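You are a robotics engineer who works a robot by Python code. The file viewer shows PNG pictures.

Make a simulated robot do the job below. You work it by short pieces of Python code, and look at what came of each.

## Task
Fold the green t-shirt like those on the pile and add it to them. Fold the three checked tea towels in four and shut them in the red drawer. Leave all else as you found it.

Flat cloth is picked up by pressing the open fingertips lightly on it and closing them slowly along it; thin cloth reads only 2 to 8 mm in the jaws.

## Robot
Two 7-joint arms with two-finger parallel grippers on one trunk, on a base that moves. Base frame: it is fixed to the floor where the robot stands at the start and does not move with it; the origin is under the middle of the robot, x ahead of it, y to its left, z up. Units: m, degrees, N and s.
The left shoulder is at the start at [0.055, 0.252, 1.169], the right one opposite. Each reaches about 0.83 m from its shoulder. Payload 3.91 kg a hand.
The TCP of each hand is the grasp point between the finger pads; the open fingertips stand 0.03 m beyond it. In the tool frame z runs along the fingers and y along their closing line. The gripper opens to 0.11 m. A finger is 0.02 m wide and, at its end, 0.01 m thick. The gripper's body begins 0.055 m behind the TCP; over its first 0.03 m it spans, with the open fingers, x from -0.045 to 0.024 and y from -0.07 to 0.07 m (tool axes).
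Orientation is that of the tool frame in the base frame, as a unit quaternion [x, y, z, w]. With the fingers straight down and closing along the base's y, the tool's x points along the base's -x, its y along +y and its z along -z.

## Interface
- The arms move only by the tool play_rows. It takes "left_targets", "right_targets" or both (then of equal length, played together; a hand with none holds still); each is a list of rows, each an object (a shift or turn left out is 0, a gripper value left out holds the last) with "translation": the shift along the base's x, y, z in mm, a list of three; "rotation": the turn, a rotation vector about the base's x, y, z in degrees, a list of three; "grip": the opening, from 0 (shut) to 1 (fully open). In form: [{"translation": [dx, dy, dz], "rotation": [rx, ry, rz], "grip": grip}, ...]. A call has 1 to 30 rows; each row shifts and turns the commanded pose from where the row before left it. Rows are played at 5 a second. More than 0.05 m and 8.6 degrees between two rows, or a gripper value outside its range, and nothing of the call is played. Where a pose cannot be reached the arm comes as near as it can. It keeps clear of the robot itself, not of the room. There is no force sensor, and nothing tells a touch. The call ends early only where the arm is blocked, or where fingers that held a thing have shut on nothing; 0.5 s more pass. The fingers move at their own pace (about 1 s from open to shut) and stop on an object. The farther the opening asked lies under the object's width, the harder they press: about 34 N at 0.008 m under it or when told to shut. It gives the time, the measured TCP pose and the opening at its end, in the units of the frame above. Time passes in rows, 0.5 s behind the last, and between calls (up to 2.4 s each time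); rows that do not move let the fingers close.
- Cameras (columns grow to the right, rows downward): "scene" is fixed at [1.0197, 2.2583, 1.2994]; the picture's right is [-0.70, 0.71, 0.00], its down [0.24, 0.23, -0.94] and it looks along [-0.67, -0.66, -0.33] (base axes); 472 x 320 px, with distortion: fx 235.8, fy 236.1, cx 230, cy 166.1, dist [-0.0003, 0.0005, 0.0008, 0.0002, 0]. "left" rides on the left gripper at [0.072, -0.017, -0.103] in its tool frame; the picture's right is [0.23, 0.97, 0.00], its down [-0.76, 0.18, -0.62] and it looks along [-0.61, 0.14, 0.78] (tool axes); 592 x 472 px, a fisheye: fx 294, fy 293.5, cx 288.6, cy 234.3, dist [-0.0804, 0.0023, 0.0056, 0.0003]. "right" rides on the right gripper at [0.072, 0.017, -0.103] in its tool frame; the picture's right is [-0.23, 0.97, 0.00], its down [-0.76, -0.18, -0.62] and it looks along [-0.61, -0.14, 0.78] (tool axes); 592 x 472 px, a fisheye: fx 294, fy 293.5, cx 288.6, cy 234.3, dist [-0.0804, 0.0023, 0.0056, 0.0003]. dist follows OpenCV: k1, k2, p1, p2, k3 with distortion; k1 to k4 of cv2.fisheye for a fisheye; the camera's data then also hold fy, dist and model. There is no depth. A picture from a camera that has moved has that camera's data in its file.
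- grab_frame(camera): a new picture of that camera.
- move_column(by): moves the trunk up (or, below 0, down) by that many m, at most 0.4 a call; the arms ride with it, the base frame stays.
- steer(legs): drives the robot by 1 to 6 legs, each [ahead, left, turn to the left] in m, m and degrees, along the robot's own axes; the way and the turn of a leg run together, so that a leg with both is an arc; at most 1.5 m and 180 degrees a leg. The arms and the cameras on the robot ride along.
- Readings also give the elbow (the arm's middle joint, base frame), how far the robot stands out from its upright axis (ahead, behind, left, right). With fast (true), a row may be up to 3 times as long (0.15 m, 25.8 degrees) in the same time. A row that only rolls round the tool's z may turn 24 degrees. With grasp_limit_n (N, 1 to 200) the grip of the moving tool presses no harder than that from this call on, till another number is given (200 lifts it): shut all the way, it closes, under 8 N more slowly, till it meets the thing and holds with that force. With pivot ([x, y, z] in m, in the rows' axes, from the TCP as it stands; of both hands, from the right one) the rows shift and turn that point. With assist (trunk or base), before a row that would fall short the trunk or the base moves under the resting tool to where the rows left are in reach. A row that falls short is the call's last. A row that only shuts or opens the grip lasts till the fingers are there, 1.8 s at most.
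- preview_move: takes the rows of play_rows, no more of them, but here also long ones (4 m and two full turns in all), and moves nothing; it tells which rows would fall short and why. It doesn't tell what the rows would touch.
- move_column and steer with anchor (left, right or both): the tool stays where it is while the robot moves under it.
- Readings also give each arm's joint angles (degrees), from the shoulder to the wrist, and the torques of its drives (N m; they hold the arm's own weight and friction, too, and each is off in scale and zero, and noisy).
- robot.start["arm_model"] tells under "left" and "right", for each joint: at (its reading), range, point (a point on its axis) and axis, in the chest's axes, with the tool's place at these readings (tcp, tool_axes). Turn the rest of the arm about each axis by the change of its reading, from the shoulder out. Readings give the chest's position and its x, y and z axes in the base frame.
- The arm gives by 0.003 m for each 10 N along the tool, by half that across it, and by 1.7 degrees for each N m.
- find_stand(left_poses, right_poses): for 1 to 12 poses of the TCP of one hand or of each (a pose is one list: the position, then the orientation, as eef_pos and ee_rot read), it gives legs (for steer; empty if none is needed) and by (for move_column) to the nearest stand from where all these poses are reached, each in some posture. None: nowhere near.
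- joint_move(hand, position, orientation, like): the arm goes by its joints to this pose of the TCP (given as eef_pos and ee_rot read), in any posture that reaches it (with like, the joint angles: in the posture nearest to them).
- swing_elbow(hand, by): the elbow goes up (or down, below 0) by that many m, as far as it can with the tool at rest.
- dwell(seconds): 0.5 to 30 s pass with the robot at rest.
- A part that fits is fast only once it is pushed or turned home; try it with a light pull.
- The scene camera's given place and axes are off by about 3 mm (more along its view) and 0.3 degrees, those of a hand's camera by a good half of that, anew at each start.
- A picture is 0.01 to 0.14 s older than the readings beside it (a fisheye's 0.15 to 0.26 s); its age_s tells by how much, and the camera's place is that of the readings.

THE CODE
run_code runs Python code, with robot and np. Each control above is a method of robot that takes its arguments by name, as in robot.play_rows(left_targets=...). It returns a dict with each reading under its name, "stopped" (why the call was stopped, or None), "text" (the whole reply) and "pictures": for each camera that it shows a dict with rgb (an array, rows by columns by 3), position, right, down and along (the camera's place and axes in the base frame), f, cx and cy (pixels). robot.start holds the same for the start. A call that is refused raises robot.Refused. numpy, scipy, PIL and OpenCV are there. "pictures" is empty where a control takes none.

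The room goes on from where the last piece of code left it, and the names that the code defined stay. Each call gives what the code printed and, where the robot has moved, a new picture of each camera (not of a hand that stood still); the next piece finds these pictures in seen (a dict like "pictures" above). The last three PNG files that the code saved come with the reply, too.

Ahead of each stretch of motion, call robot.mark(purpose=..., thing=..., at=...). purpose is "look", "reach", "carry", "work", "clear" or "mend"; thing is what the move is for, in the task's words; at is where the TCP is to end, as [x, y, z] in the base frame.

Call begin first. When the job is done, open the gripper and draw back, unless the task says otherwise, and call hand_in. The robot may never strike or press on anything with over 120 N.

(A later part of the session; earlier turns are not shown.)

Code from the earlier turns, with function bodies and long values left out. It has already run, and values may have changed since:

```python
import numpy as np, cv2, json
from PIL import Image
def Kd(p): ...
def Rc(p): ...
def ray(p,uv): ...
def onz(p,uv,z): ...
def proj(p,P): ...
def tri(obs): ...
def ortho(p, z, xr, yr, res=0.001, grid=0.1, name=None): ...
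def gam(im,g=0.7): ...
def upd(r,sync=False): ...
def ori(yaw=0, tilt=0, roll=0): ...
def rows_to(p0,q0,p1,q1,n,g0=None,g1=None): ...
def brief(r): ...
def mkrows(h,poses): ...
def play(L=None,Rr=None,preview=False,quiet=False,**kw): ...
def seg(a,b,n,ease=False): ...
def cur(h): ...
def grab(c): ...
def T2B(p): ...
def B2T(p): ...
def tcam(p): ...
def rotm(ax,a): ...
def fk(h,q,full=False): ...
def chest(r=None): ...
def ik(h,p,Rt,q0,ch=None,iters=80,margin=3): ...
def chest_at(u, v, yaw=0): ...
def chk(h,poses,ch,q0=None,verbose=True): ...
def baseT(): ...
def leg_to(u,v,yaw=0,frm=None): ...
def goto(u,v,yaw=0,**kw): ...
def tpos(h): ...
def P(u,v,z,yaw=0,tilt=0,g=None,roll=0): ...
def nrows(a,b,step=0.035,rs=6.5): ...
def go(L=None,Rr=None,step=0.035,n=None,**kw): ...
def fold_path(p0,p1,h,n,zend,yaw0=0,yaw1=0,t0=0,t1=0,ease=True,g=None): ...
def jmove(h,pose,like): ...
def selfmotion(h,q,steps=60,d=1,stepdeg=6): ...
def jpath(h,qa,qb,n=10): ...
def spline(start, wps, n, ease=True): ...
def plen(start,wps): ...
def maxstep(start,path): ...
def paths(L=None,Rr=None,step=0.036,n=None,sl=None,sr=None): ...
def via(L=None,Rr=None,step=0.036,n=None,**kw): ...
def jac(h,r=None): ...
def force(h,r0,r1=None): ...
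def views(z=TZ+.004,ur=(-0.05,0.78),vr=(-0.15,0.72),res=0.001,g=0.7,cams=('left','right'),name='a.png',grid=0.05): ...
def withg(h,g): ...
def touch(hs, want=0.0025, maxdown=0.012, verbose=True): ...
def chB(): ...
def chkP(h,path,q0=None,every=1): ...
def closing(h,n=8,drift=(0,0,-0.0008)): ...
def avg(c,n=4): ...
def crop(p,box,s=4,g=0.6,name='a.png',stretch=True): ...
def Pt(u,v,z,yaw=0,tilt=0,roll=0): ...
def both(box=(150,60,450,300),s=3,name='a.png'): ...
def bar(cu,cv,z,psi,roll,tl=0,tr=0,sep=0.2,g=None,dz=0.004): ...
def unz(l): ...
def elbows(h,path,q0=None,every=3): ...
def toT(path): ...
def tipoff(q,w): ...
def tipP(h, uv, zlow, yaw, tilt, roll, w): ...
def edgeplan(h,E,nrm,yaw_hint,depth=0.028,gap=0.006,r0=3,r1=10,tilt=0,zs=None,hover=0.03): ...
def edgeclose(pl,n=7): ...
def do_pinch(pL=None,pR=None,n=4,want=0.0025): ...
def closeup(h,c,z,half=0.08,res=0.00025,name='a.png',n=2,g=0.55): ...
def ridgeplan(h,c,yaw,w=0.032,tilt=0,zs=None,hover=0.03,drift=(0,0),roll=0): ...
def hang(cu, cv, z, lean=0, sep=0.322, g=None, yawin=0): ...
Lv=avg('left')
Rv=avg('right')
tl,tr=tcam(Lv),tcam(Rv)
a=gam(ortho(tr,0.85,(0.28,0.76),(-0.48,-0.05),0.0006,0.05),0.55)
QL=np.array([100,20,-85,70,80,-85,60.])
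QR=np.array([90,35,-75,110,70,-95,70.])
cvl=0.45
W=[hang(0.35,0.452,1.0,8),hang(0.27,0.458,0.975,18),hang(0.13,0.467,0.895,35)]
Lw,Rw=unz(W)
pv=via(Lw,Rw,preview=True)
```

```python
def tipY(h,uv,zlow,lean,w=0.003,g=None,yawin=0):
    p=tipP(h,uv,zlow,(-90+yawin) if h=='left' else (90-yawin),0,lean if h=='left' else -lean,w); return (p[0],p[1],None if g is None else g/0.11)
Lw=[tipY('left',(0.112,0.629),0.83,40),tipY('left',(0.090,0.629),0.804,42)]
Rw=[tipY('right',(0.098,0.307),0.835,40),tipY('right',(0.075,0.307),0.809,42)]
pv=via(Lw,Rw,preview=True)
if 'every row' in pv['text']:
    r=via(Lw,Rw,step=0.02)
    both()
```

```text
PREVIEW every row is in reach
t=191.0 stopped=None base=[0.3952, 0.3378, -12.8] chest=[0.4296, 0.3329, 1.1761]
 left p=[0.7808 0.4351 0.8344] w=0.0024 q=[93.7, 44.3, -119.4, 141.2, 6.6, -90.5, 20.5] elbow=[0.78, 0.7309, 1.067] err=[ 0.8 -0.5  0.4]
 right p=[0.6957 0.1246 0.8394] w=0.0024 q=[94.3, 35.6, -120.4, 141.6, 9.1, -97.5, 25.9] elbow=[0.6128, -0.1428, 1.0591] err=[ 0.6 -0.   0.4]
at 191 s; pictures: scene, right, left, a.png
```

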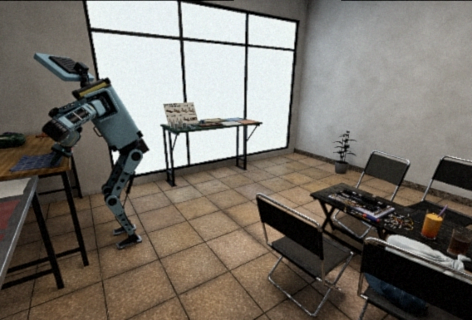

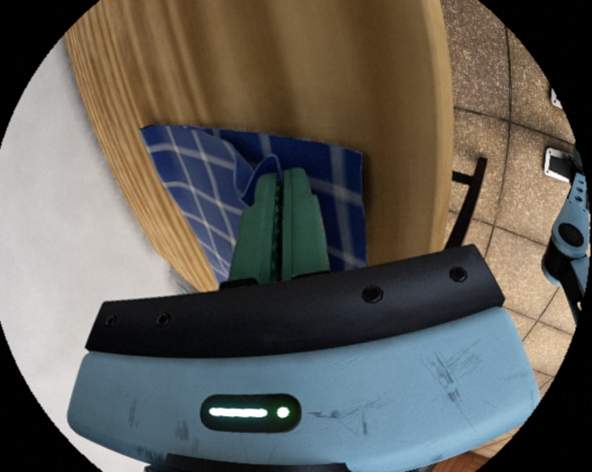

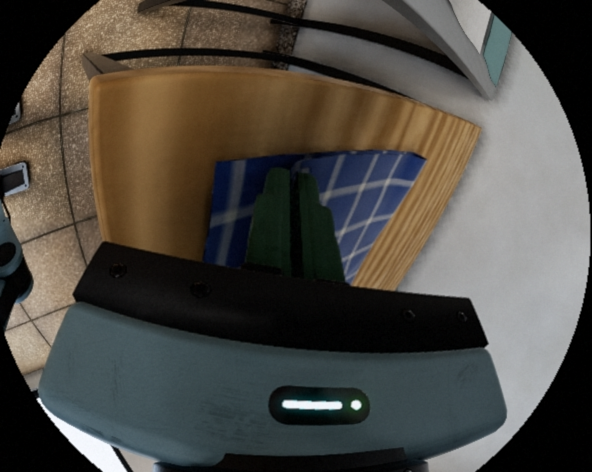

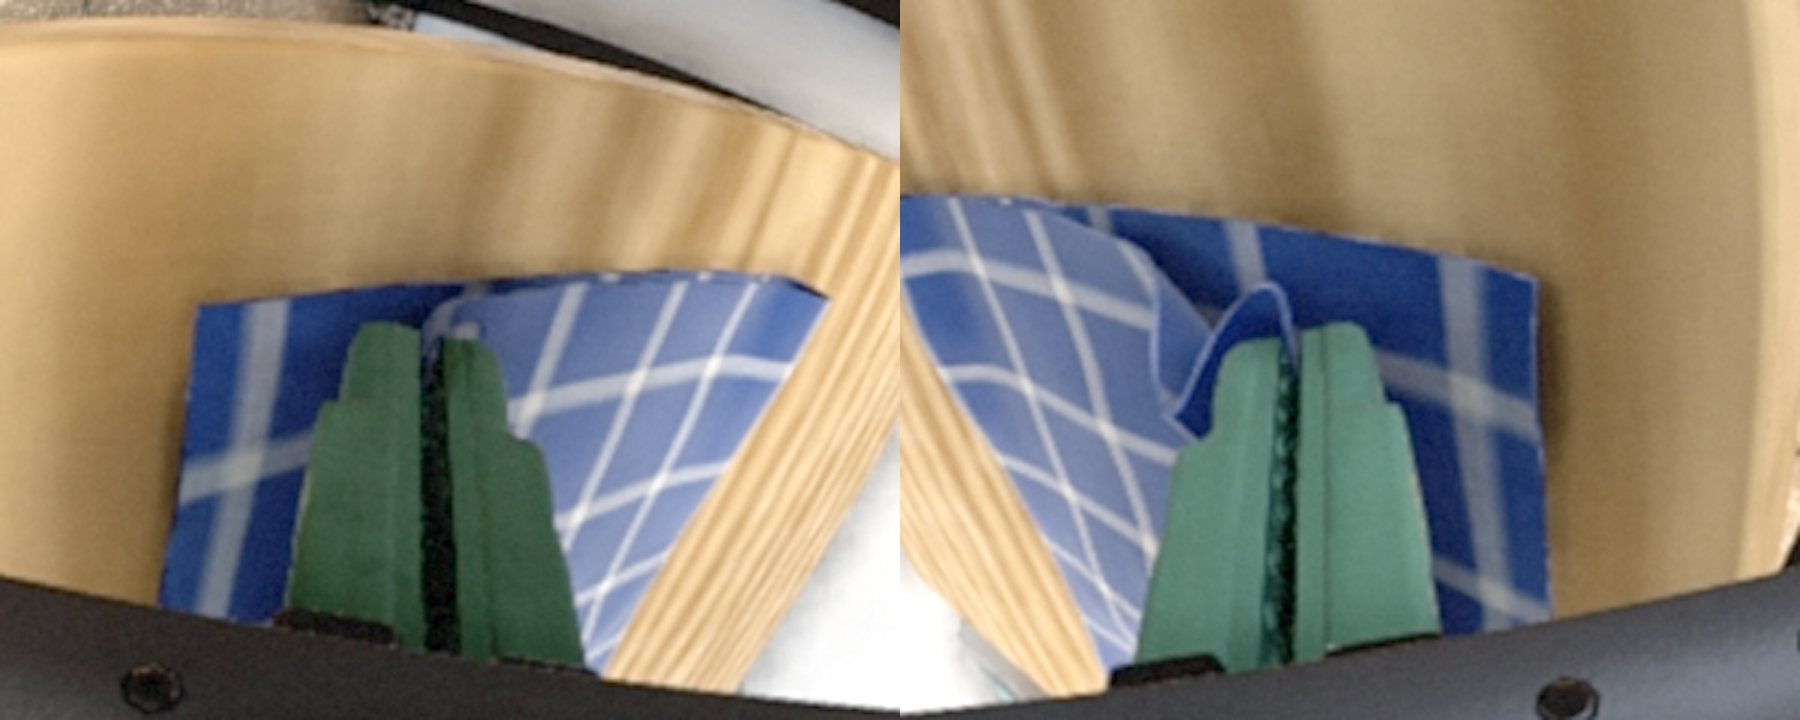

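```python
robot.mark(purpose='clear',thing='blue tea towel, first fold',at=T2B([0.15,0.55,0.98]).tolist())
L1=tipY('left',(0.097,0.629),0.803,38,0.028,0.028);R1=tipY('right',(0.082,0.307),0.808,38,0.028,0.028)
r=play([L1,L1],[R1,R1],quiet=True)
Lw=[tipY('left',(0.045,0.629),0.806,18,0.03,0.03),tipY('left',(0.05,0.62),0.87,8,0.03,0.034),P(0.15,0.55,0.99,-55,0,0.034,0)]
Rw=[tipY('right',(0.033,0.307),0.811,18,0.03,0.03),tipY('right',(0.04,0.307),0.875,8,0.03,0.034),P(0.09,0.31,0.98,50,0,0.034,0)]
pv=via(Lw,Rw,preview=True)
if 'every row' in pv['text']:
    r=via(Lw,Rw,step=0.03)
    V=views(ur=(-0.02,0.38),vr=(0.22,0.72),z=0.801,g=0.6,res=0.0007)
```

```text
PREVIEW every row is in reach
t=195.0 stopped=None base=[0.3952, 0.3378, -12.8] chest=[0.4294, 0.3329, 1.1763]
 left p=[0.8408 0.3411 0.9902] w=0.0345 q=[116.0, 30.9, -90.8, 111.3, 92.2, -89.5, 25.4] elbow=[0.8278, 0.6502, 1.1811] err=[-0.1  0.1  0.2]
 right p=[0.7307 0.1198 0.9801] w=0.0333 q=[114.3, 40.7, -90.5, 126.7, 90.8, -89.7, 35.8] elbow=[0.6151, -0.166, 1.1711] err=[ 0.7 -0.1  0.1]
at 195 s; pictures: scene, right, left, a.png
```

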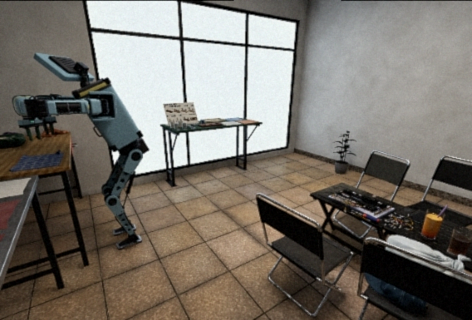

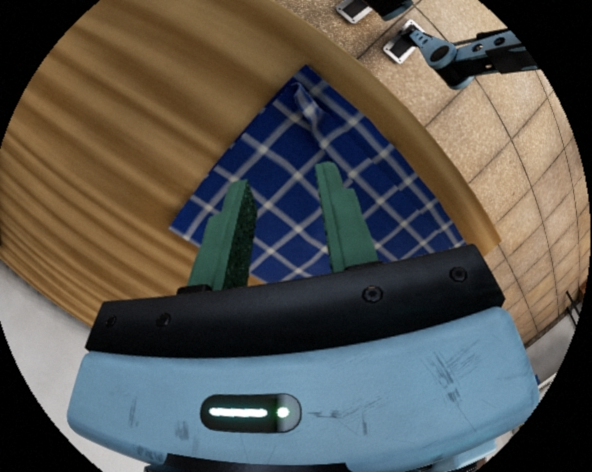

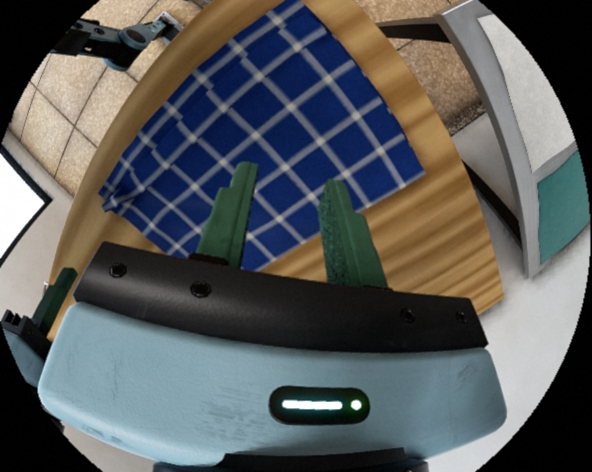

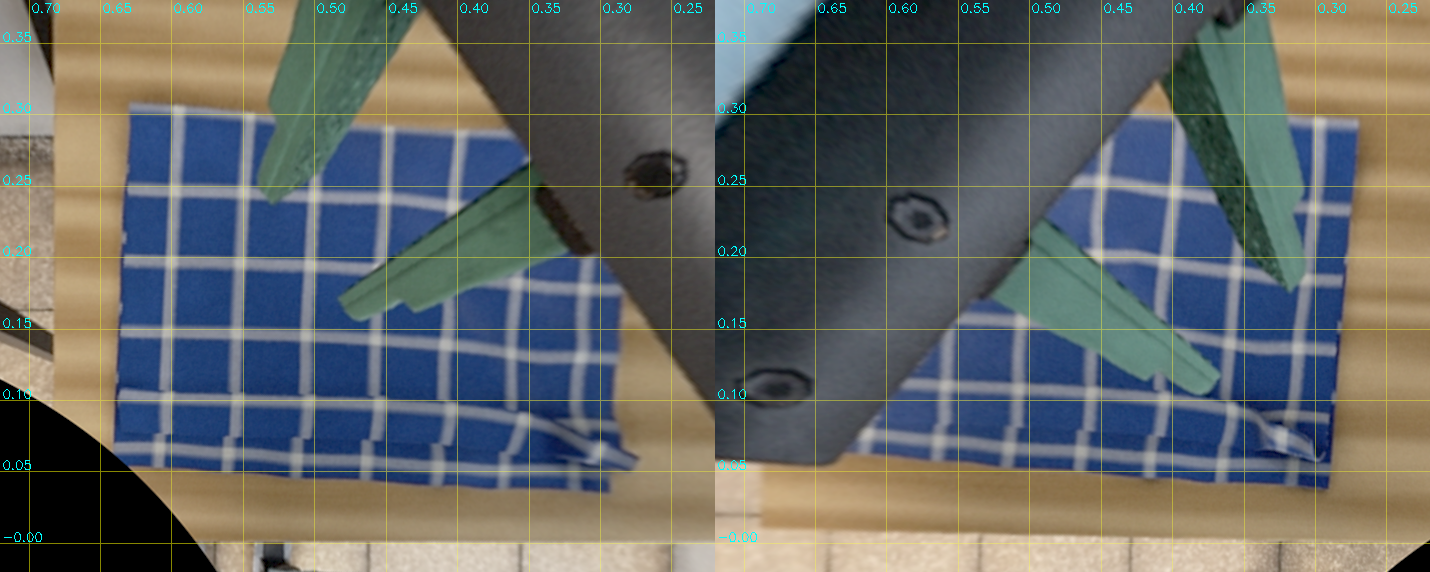

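```python
Lv=avg('left',6);Rv=avg('right',6);tl,tr=tcam(Lv),tcam(Rv)
a=crop(Lv,(85,0,325,230),4,name=None);b=crop(Rv,(260,50,480,280),4,name=None);Image.fromarray(np.hstack([a,b])).save('a.png')
```

```text
at 195 s; pictures: a.png
```

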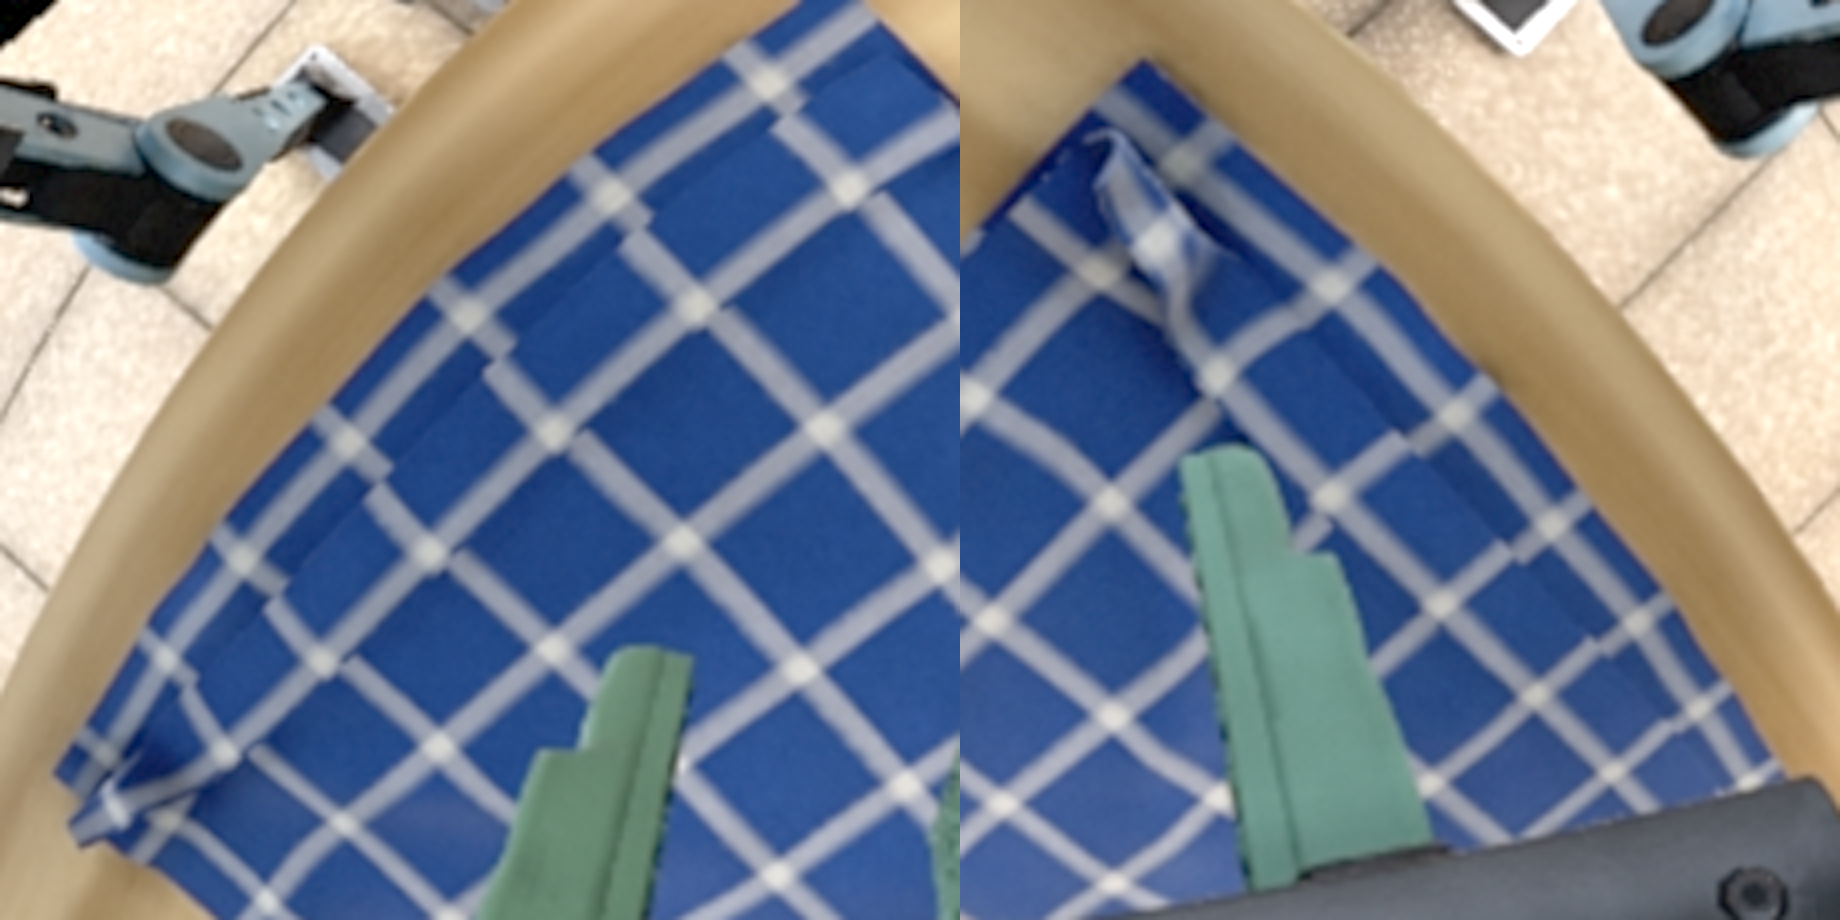

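```python
fl=lambda x,y:(85+x/4-0.375,y/4-0.375); fr_=lambda x,y:(260+(x-960)/4-0.375,50+y/4-0.375)
for nm,ls,rs in(('strip',[(695,305),(553,432),(428,553),(322,660),(223,750),(118,805)],[(1611,772),(1534,694),(1441,603),(1328,497),(1217,377),(1157,243)]),
 ('bottom',[(608,197),(468,316),(347,441),(243,559),(165,657)],[(1697,708),(1636,622),(1551,524),(1457,413),(1332,286)]),
 ('top',[(683,541),(342,824)],[(1430,782),(1110,503)]),('corner',[(70,828)],[(1095,180)])):
    for a,b in zip(ls,rs):
        X,e=tri([(tl,fl(*a)),(tr,fr_(*b))]); print(nm,X,round(e[0],4))
```

```text
strip [0.1046 0.5537 0.8061] 0.0049
strip [0.1029 0.5043 0.8048] 0.0042
strip [0.1005 0.4548 0.8041] 0.0037
strip [0.0973 0.4051 0.8029] 0.0038
strip [0.0891 0.3575 0.8066] 0.0035
strip [0.0691 0.3207 0.8188] 0.0029
bottom [0.0673 0.5594 0.8056] 0.0043
bottom [0.0631 0.5125 0.8038] 0.0036
bottom [0.0605 0.4635 0.8022] 0.0035
bottom [0.0565 0.4149 0.8037] 0.0025
bottom [0.0529 0.3661 0.7999] 0.0026
top [0.1497 0.5051 0.8016] 0.0045
top [0.1363 0.3602 0.801 ] 0.0036
corner [0.0615 0.3002 0.8232] 0.0062
at 195 s; pictures: none, as the robot has not moved
```

```python
def tp(h,u,v,z,yaw,tilt=0,roll=0,g=0.0): 
    p=tipP(h,(u,v),z,yaw,tilt,roll,max(g,0.001)); return (p[0],p[1],g/0.11)
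Lw=[P(0.30,0.58,1.0,-75,0,0.034,-15)]
Rw=[tp('right',0.098,0.305,0.86,45),tp('right',0.097,0.305,0.808,45)]
Rw2=[tp('right',0.068,0.33,0.807,45),tp('right',0.064,0.36,0.807,45),tp('right',0.069,0.42,0.807,45)]
Rw3=[tp('right',0.076,0.53,0.807,45,8,8),tp('right',0.08,0.62,0.807,45,14,14)]
a,b=paths(Lw,Rw); b2=spline(b[-1],Rw2,6,False)+spline(Rw2[-1],Rw3,8,False)
pv=play(a+[a[-1]]*len(b2),b+b2,preview=True)
robot.mark(purpose='mend',thing='blue tea towel, turned-back edge',at=Rw3[-1][0].tolist())
r=play(a,b,quiet=True)
r=via(None,Rw2,step=0.015)
V=views(ur=(0.0,0.2),vr=(0.25,0.68),z=0.802,g=0.6,res=0.0005)
```

```text
PREVIEW every row is in reach
t=198.6 stopped=None base=[0.3952, 0.3378, -12.8] chest=[0.4297, 0.333, 1.1766]
 left p=[0.9943 0.3375 0.9993] w=0.0345 q=[114.2, 16.8, -88.5, 57.6, 102.3, -100.1, -32.7] elbow=[0.8368, 0.5693, 1.174] err=[ 0.5 -0.1 -0.7]
 right p=[0.7341 0.2322 0.8369] w=0.0000 q=[97.5, 19.6, -99.5, 113.9, 70.2, -83.1, 51.8] elbow=[0.6761, -0.0659, 1.075] err=[ 0.6  0.4 -0.1]
at 199 s; pictures: scene, right, left, a.png
```

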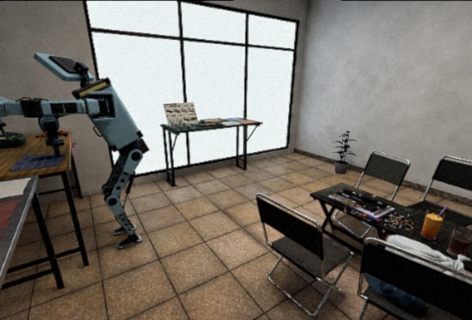

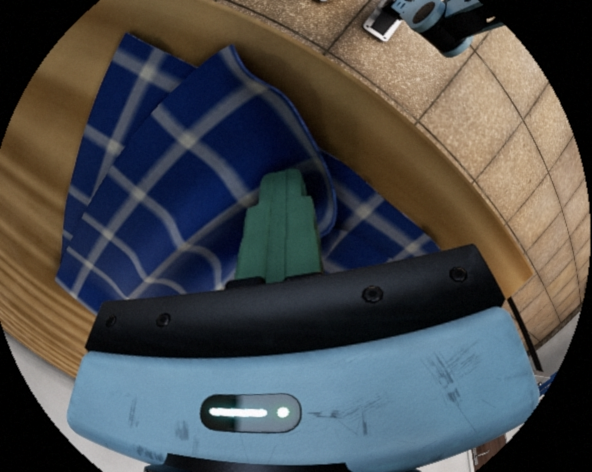

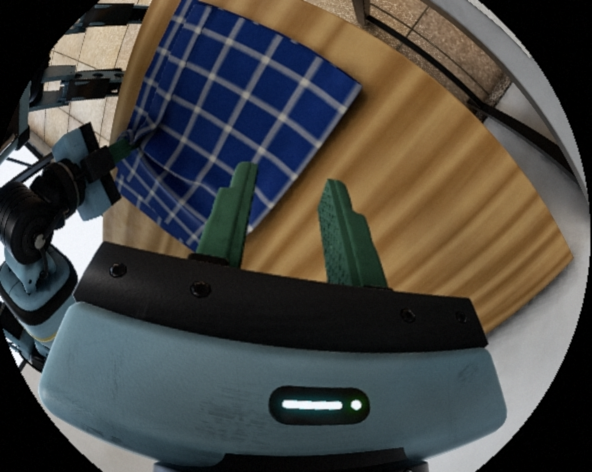

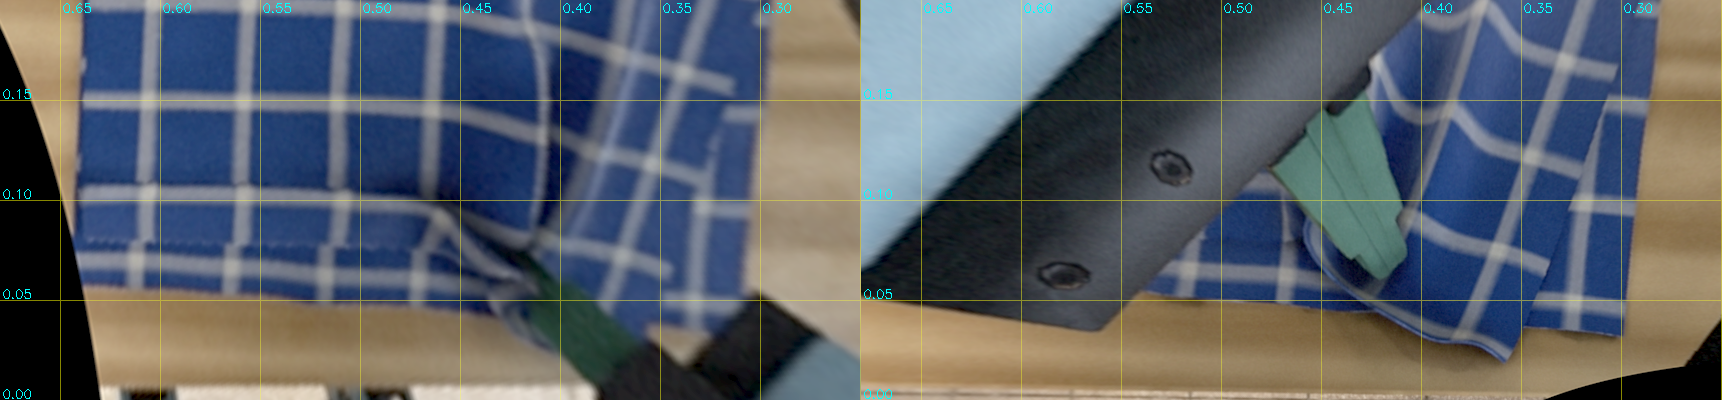

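```python
Rw=[tp('right',0.066,0.415,0.84,45,g=0.01),tp('right',0.03,0.378,0.838,-20,g=0.028)]
Lw=[P(0.22,0.58,0.99,-80,0,0.0,-10)]
pv=via(Lw,Rw,preview=True)
r=via(Lw,Rw,step=0.04)
Lv=avg('left',3);Rv=avg('right',3);tl,tr=tcam(Lv),tcam(Rv)
a=gam(ortho(tl,0.801,(-0.02,0.2),(0.26,0.52),0.0003,0.02),0.6);b=gam(ortho(tr,0.803,(-0.02,0.2),(0.26,0.52),0.0003,0.02),0.6)
Image.fromarray(np.hstack([a,b])).save('a.png')
```

```text
PREVIEW every row is in reach
t=201.4 stopped=None base=[0.3952, 0.3378, -12.8] chest=[0.4299, 0.3329, 1.1753]
 left p=[0.9166 0.3548 0.9902] w=0.0000 q=[113.9, 28.8, -88.7, 88.9, 99.8, -94.8, -19.3] elbow=[0.8309, 0.6379, 1.1689] err=[ 0.9 -0.2  0.2]
 right p=[0.6868 0.1994 0.8682] w=0.0270 q=[93.6, 28.0, -92.5, 128.2, 68.5, -91.6, 120.1] elbow=[0.6459, -0.107, 1.0601] err=[0.6 0.  0.2]
at 201 s; pictures: scene, right, left, a.png
```

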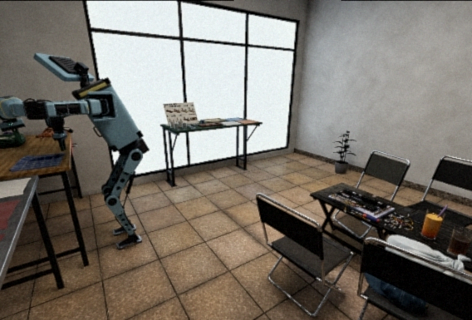

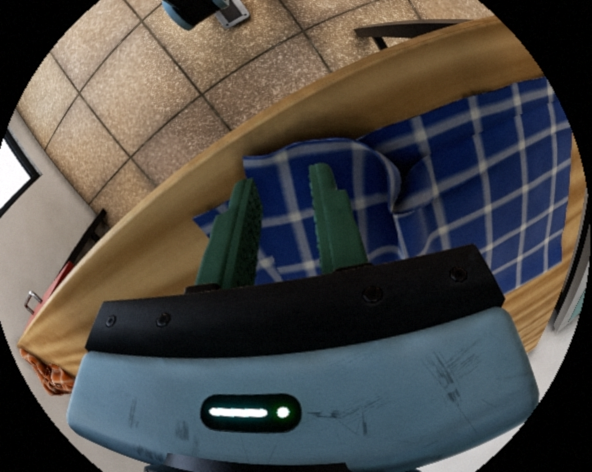

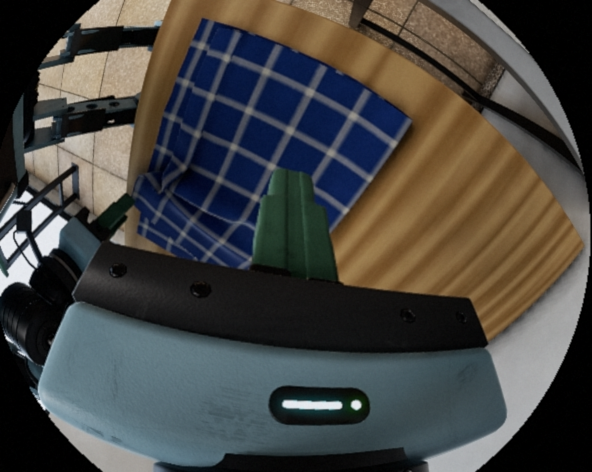

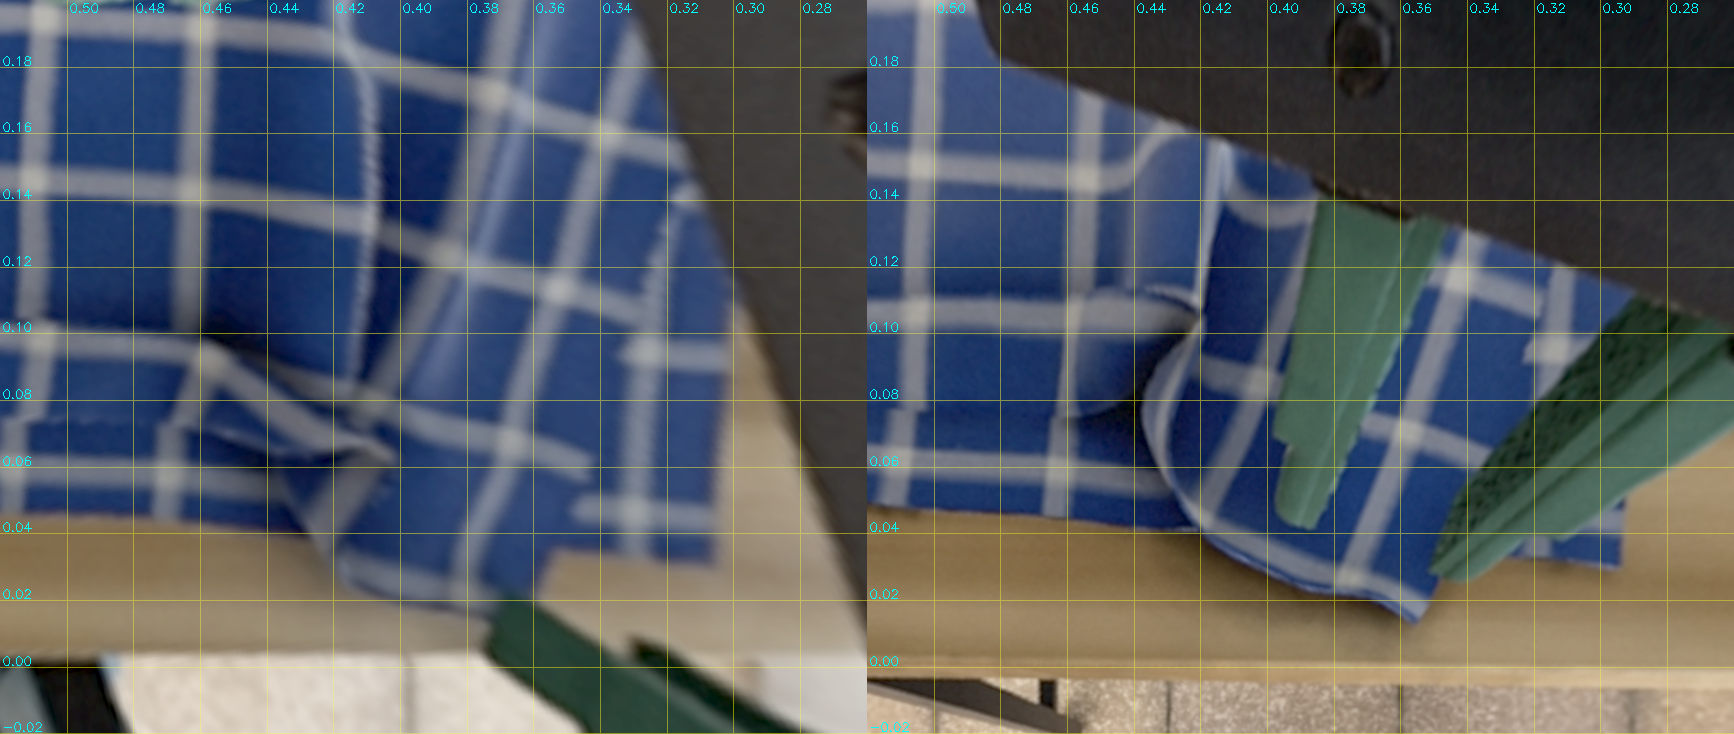

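```python
pR=ridgeplan('right',(0.0245,0.376),-20,w=0.026,zs=0.802)
r=do_pinch(None,pR,n=3)
if r['right_width']>0.001:
    def tq(h,u,v,z,yaw,tilt=0,roll=0): p=tipP(h,(u,v),z,yaw,tilt,roll,0.003); return (p[0],p[1],None)
    r=via(None,[tq('right',0.028,0.355,0.818,-12,0,4),tq('right',0.040,0.328,0.81,-3,0,10)],step=0.015)
    V=views(ur=(0.0,0.32),vr=(0.25,0.68),z=0.802,g=0.6,res=0.0005)
```

```text
{'right': (0.8325, np.float64(3.5))}
t=209.8 stopped=None base=[0.3952, 0.3378, -12.8] chest=[0.4296, 0.3333, 1.1753]
 left p=[0.9158 0.3553 0.9898] w=0.0000 q=[113.9, 28.8, -88.7, 89.1, 99.8, -94.8, -19.2] elbow=[0.8309, 0.6379, 1.1689] err=[ 0.1  0.3 -0.2]
 right p=[0.681  0.1992 0.8327] w=0.0012 q=[89.6, 28.4, -95.5, 126.7, 62.4, -89.0, 119.3] elbow=[0.636, -0.1071, 1.0389] err=[0.6 0.6 3.7]
t=211.9 stopped=None base=[0.3952, 0.3378, -12.8] chest=[0.4296, 0.3328, 1.1765]
 left p=[0.916  0.3549 0.9898] w=0.0000 q=[113.7, 28.8, -88.8, 89.0, 99.7, -94.7, -19.3] elbow=[0.8309, 0.638, 1.1699] err=[ 0.3 -0.1 -0.2]
 right p=[0.6843 0.1423 0.8412] w=0.0000 q=[91.1, 45.1, -95.4, 131.7, 63.6, -75.0, 91.4] elbow=[0.5749, -0.1782, 1.068] err=[ 0.6 -1.1 -0.3]
at 212 s; pictures: scene, right, a.png
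```

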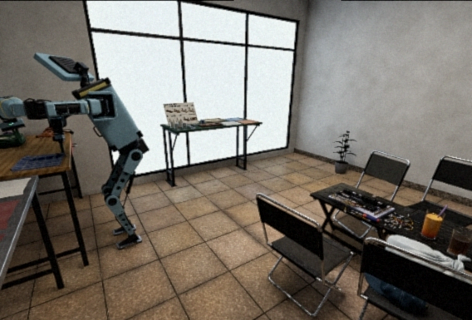

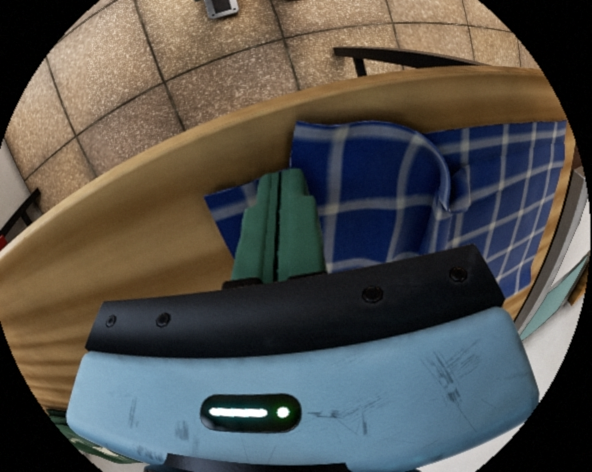

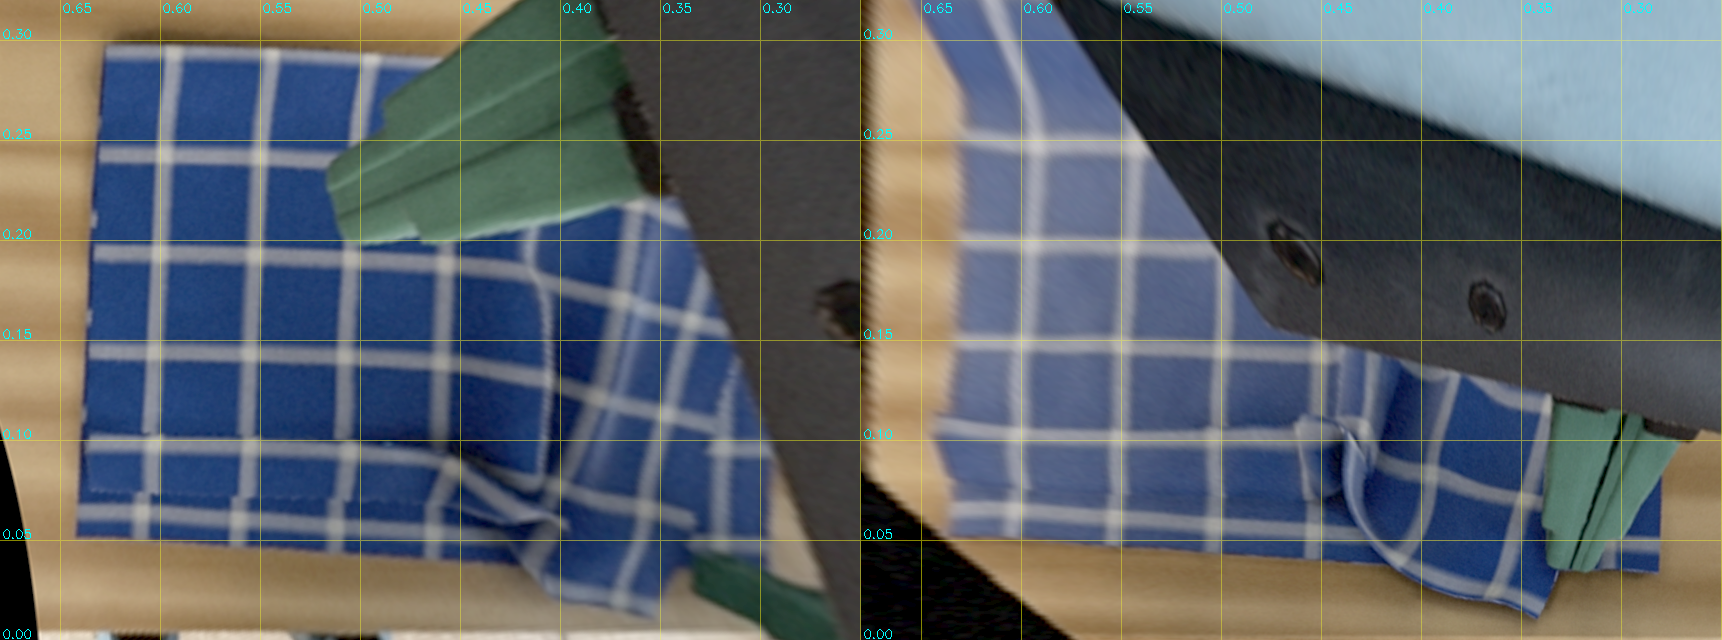

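```python
pR=ridgeplan('right',(0.0265,0.368),-15,w=0.038,zs=0.802,hover=0.018)
r=via(None,[tp('right',0.035,0.338,0.825,-8,0,5,0.02),pR['hover']],step=0.02,quiet=True)
r=do_pinch(None,pR,n=2); crop(avg('right',2),(150,60,450,300),3)
```

```text
{'right': (0.8328, np.float64(3.8))}
t=220.8 stopped=None base=[0.3952, 0.3378, -12.8] chest=[0.4294, 0.3331, 1.1757]
 left p=[0.9158 0.355  0.9898] w=0.0000 q=[113.8, 28.8, -88.7, 89.0, 99.8, -94.8, -19.2] elbow=[0.831, 0.638, 1.169] err=[ 0.1 -0.  -0.2]
 right p=[0.6809 0.1908 0.8328] w=0.0066 q=[90.9, 29.8, -96.8, 127.1, 62.9, -87.6, 114.0] elbow=[0.633, -0.1141, 1.0471] err=[0.3 0.4 3.8]
at 221 s; pictures: scene, right, a.png
```

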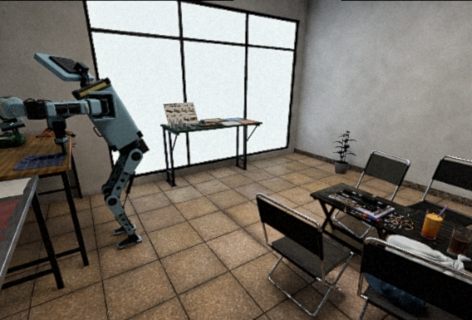

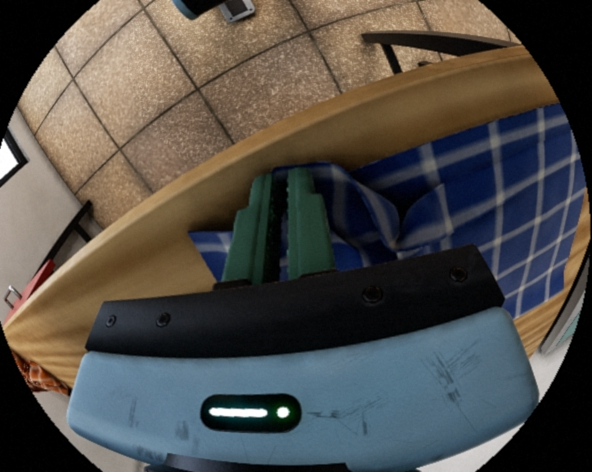

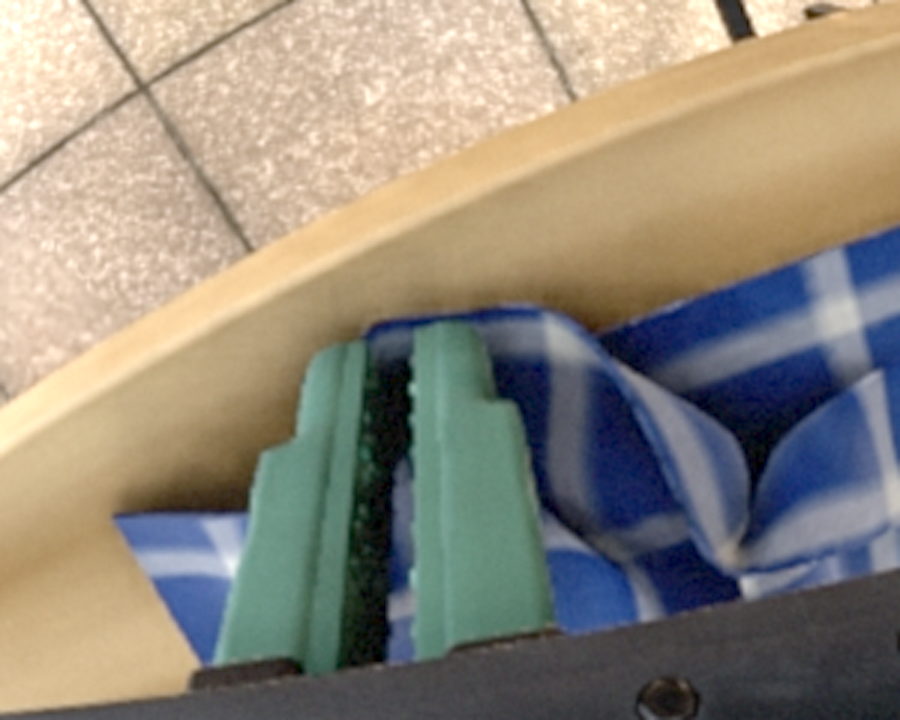

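```python
r=via(None,[tq('right',0.030,0.355,0.822,-10,0,4),tq('right',0.040,0.335,0.815,-3,0,10)],step=0.015)
V=views(ur=(0.0,0.32),vr=(0.25,0.68),z=0.802,g=0.6,res=0.0005)
```

```text
t=222.5 stopped=None base=[0.3952, 0.3378, -12.8] chest=[0.4298, 0.3329, 1.1758]
 left p=[0.916  0.355  0.9898] w=0.0000 q=[113.8, 28.8, -88.7, 89.1, 99.8, -94.8, -19.2] elbow=[0.831, 0.638, 1.169] err=[ 0.3 -0.  -0.2]
 right p=[0.6859 0.1499 0.8465] w=0.0018 q=[91.5, 43.8, -94.6, 131.8, 64.1, -76.1, 92.6] elbow=[0.581, -0.173, 1.0671] err=[ 0.7 -0.3 -0. ]
at 222 s; pictures: scene, right, a.png
```

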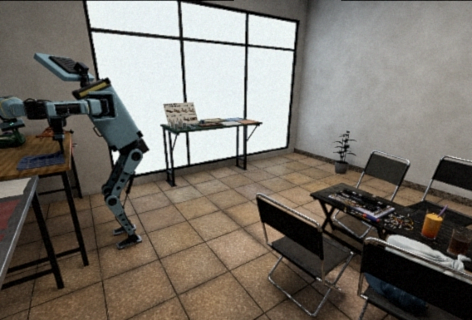

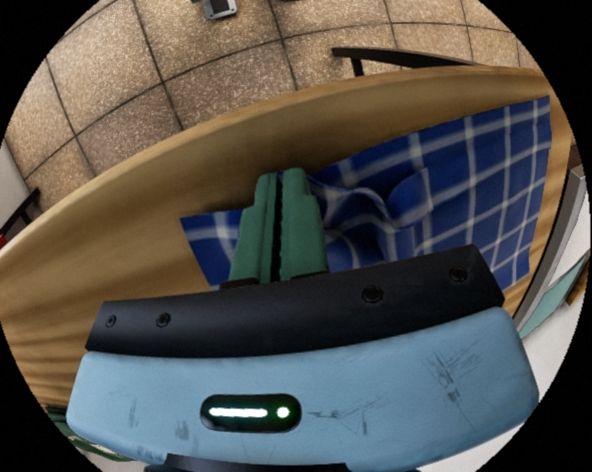

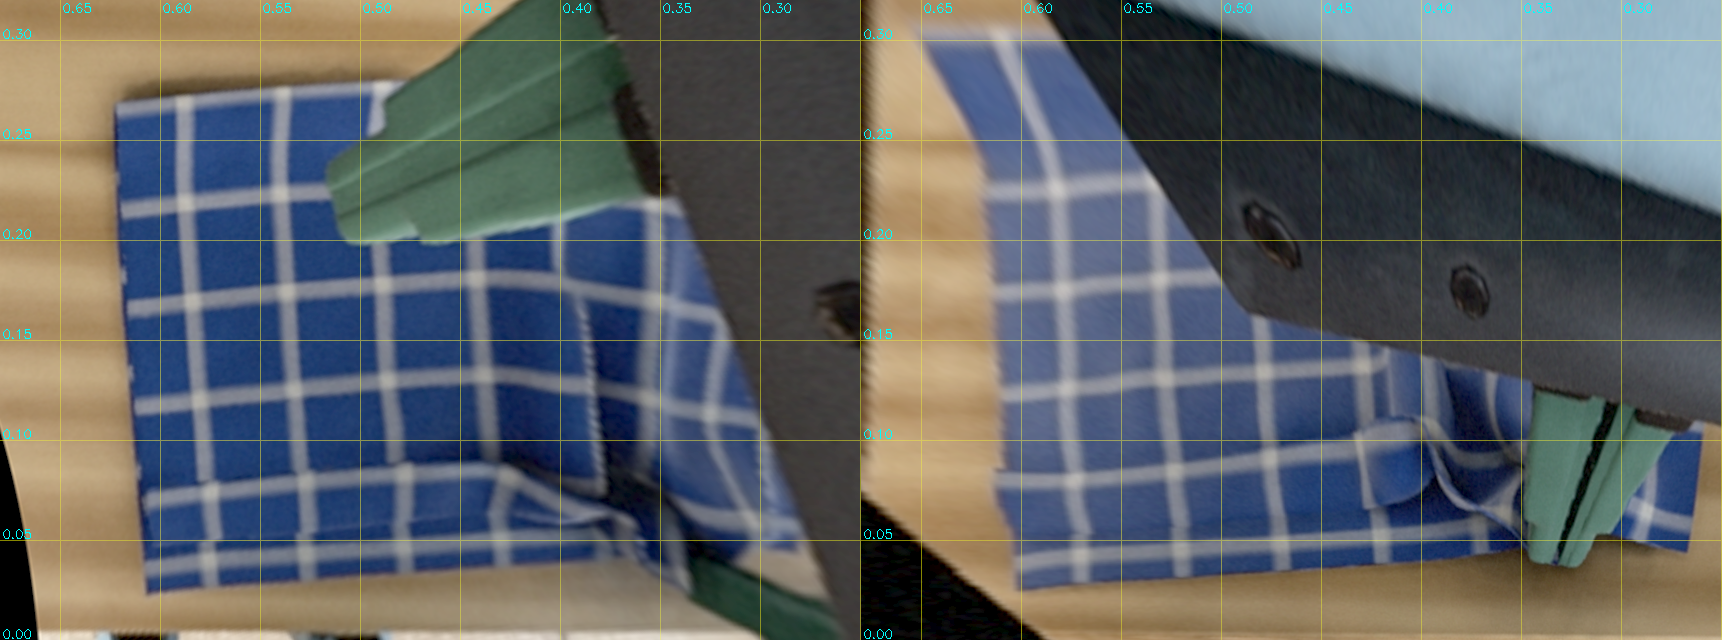

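```python
robot.mark(purpose='mend',thing='blue tea towel, take it anew by the two near corners',at=T2B([0.05,0.29,0.83]).tolist())
r=via(None,[tq('right',0.06,0.36,0.82,-3,0,5)],n=2,quiet=True)
r=play(None,[withg('right',0.03)],quiet=True)
Lw=[tp('left',0.10,0.585,0.91,-30,g=0.036),tp('left',0.03,0.58,0.838,0,g=0.036)]
Rw=[tp('right',0.055,0.34,0.875,0,g=0.036),tp('right',0.052,0.292,0.843,0,g=0.036)]
pv=via(Lw,Rw,preview=True)
if 'every row' in pv['text']:
    r=via(Lw,Rw)
    a=closeup('left',(0.06,0.56),0.797,name=None);b=closeup('right',(0.07,0.31),0.802,name=None);Image.fromarray(np.hstack([a,b])).save('a.png')
```

```text
PREVIEW every row is in reach
t=227.0 stopped=None base=[0.3952, 0.3378, -12.8] chest=[0.43, 0.3327, 1.1755]
 left p=[0.7307 0.3959 0.8679] w=0.0360 q=[101.3, 37.9, -100.8, 133.5, 70.0, -83.7, 97.8] elbow=[0.809, 0.6921, 1.1019] err=[ 0.4 -0.6 -0.1]
 right p=[0.6892 0.1104 0.8721] w=0.0357 q=[98.2, 44.7, -95.4, 132.1, 70.8, -85.5, 88.7] elbow=[0.5871, -0.179, 1.0959] err=[ 0.3 -0.2 -0.9]
at 227 s; pictures: scene, right, left, a.png
```

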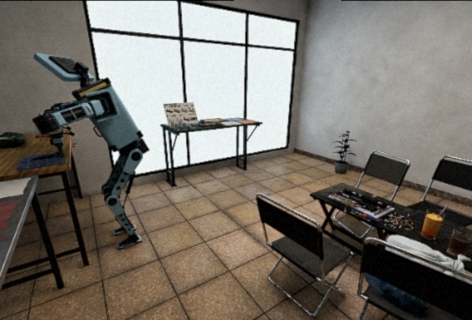

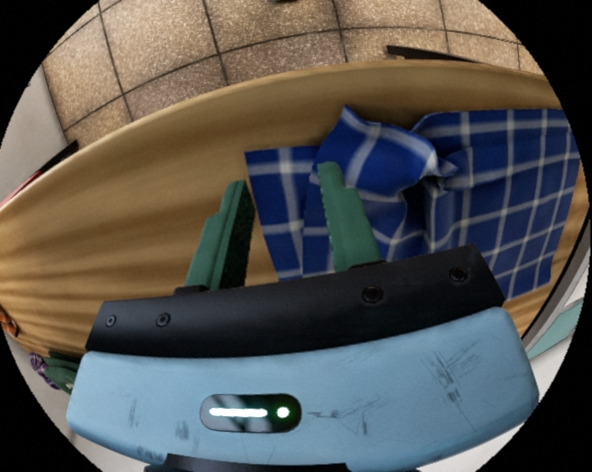

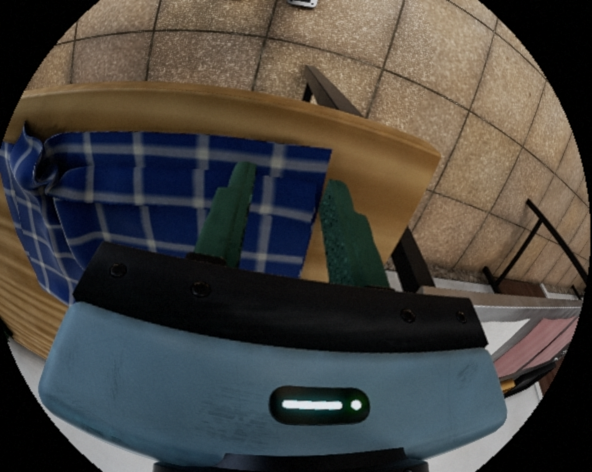

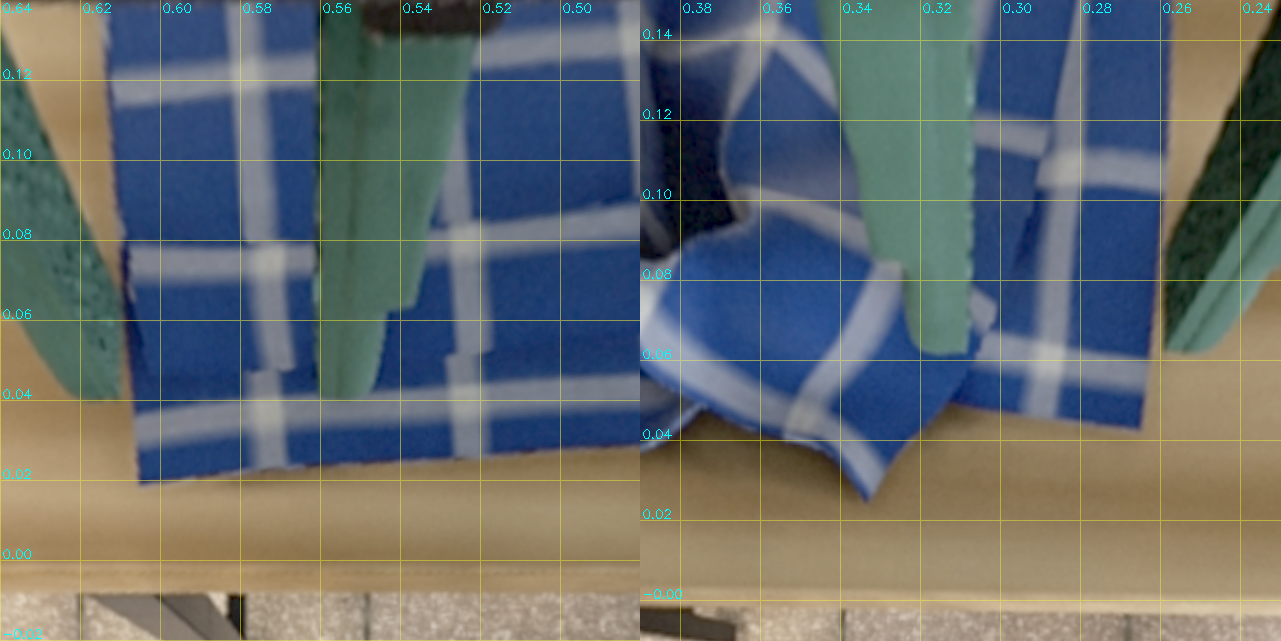

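```python
pL=ridgeplan('left',(0.032,0.582),4,w=0.035,hover=0.02)
pR=ridgeplan('right',(0.068,0.2755),85,w=0.035,hover=0.02)
r=via([pL['hover']],[pR['hover']],quiet=True)
r=do_pinch(pL,pR,n=2); both()
```

```text
{'left': (0.8294, np.float64(5.9)), 'right': (0.8325, np.float64(4.0))}
t=238.8 stopped=None base=[0.3952, 0.3378, -12.8] chest=[0.4287, 0.3329, 1.1758]
 left p=[0.7326 0.3972 0.8294] w=0.0060 q=[97.0, 37.7, -103.7, 130.0, 64.0, -80.8, 100.1] elbow=[0.803, 0.6919, 1.08] err=[-0.1 -0.8  5.9]
 right p=[0.7015 0.091  0.8325] w=0.0099 q=[101.6, 45.4, -105.6, 126.5, 68.4, -76.0, -0.5] elbow=[0.5859, -0.1828, 1.1068] err=[ 0.5 -0.   4. ]
at 239 s; pictures: scene, right, left, a.png
```

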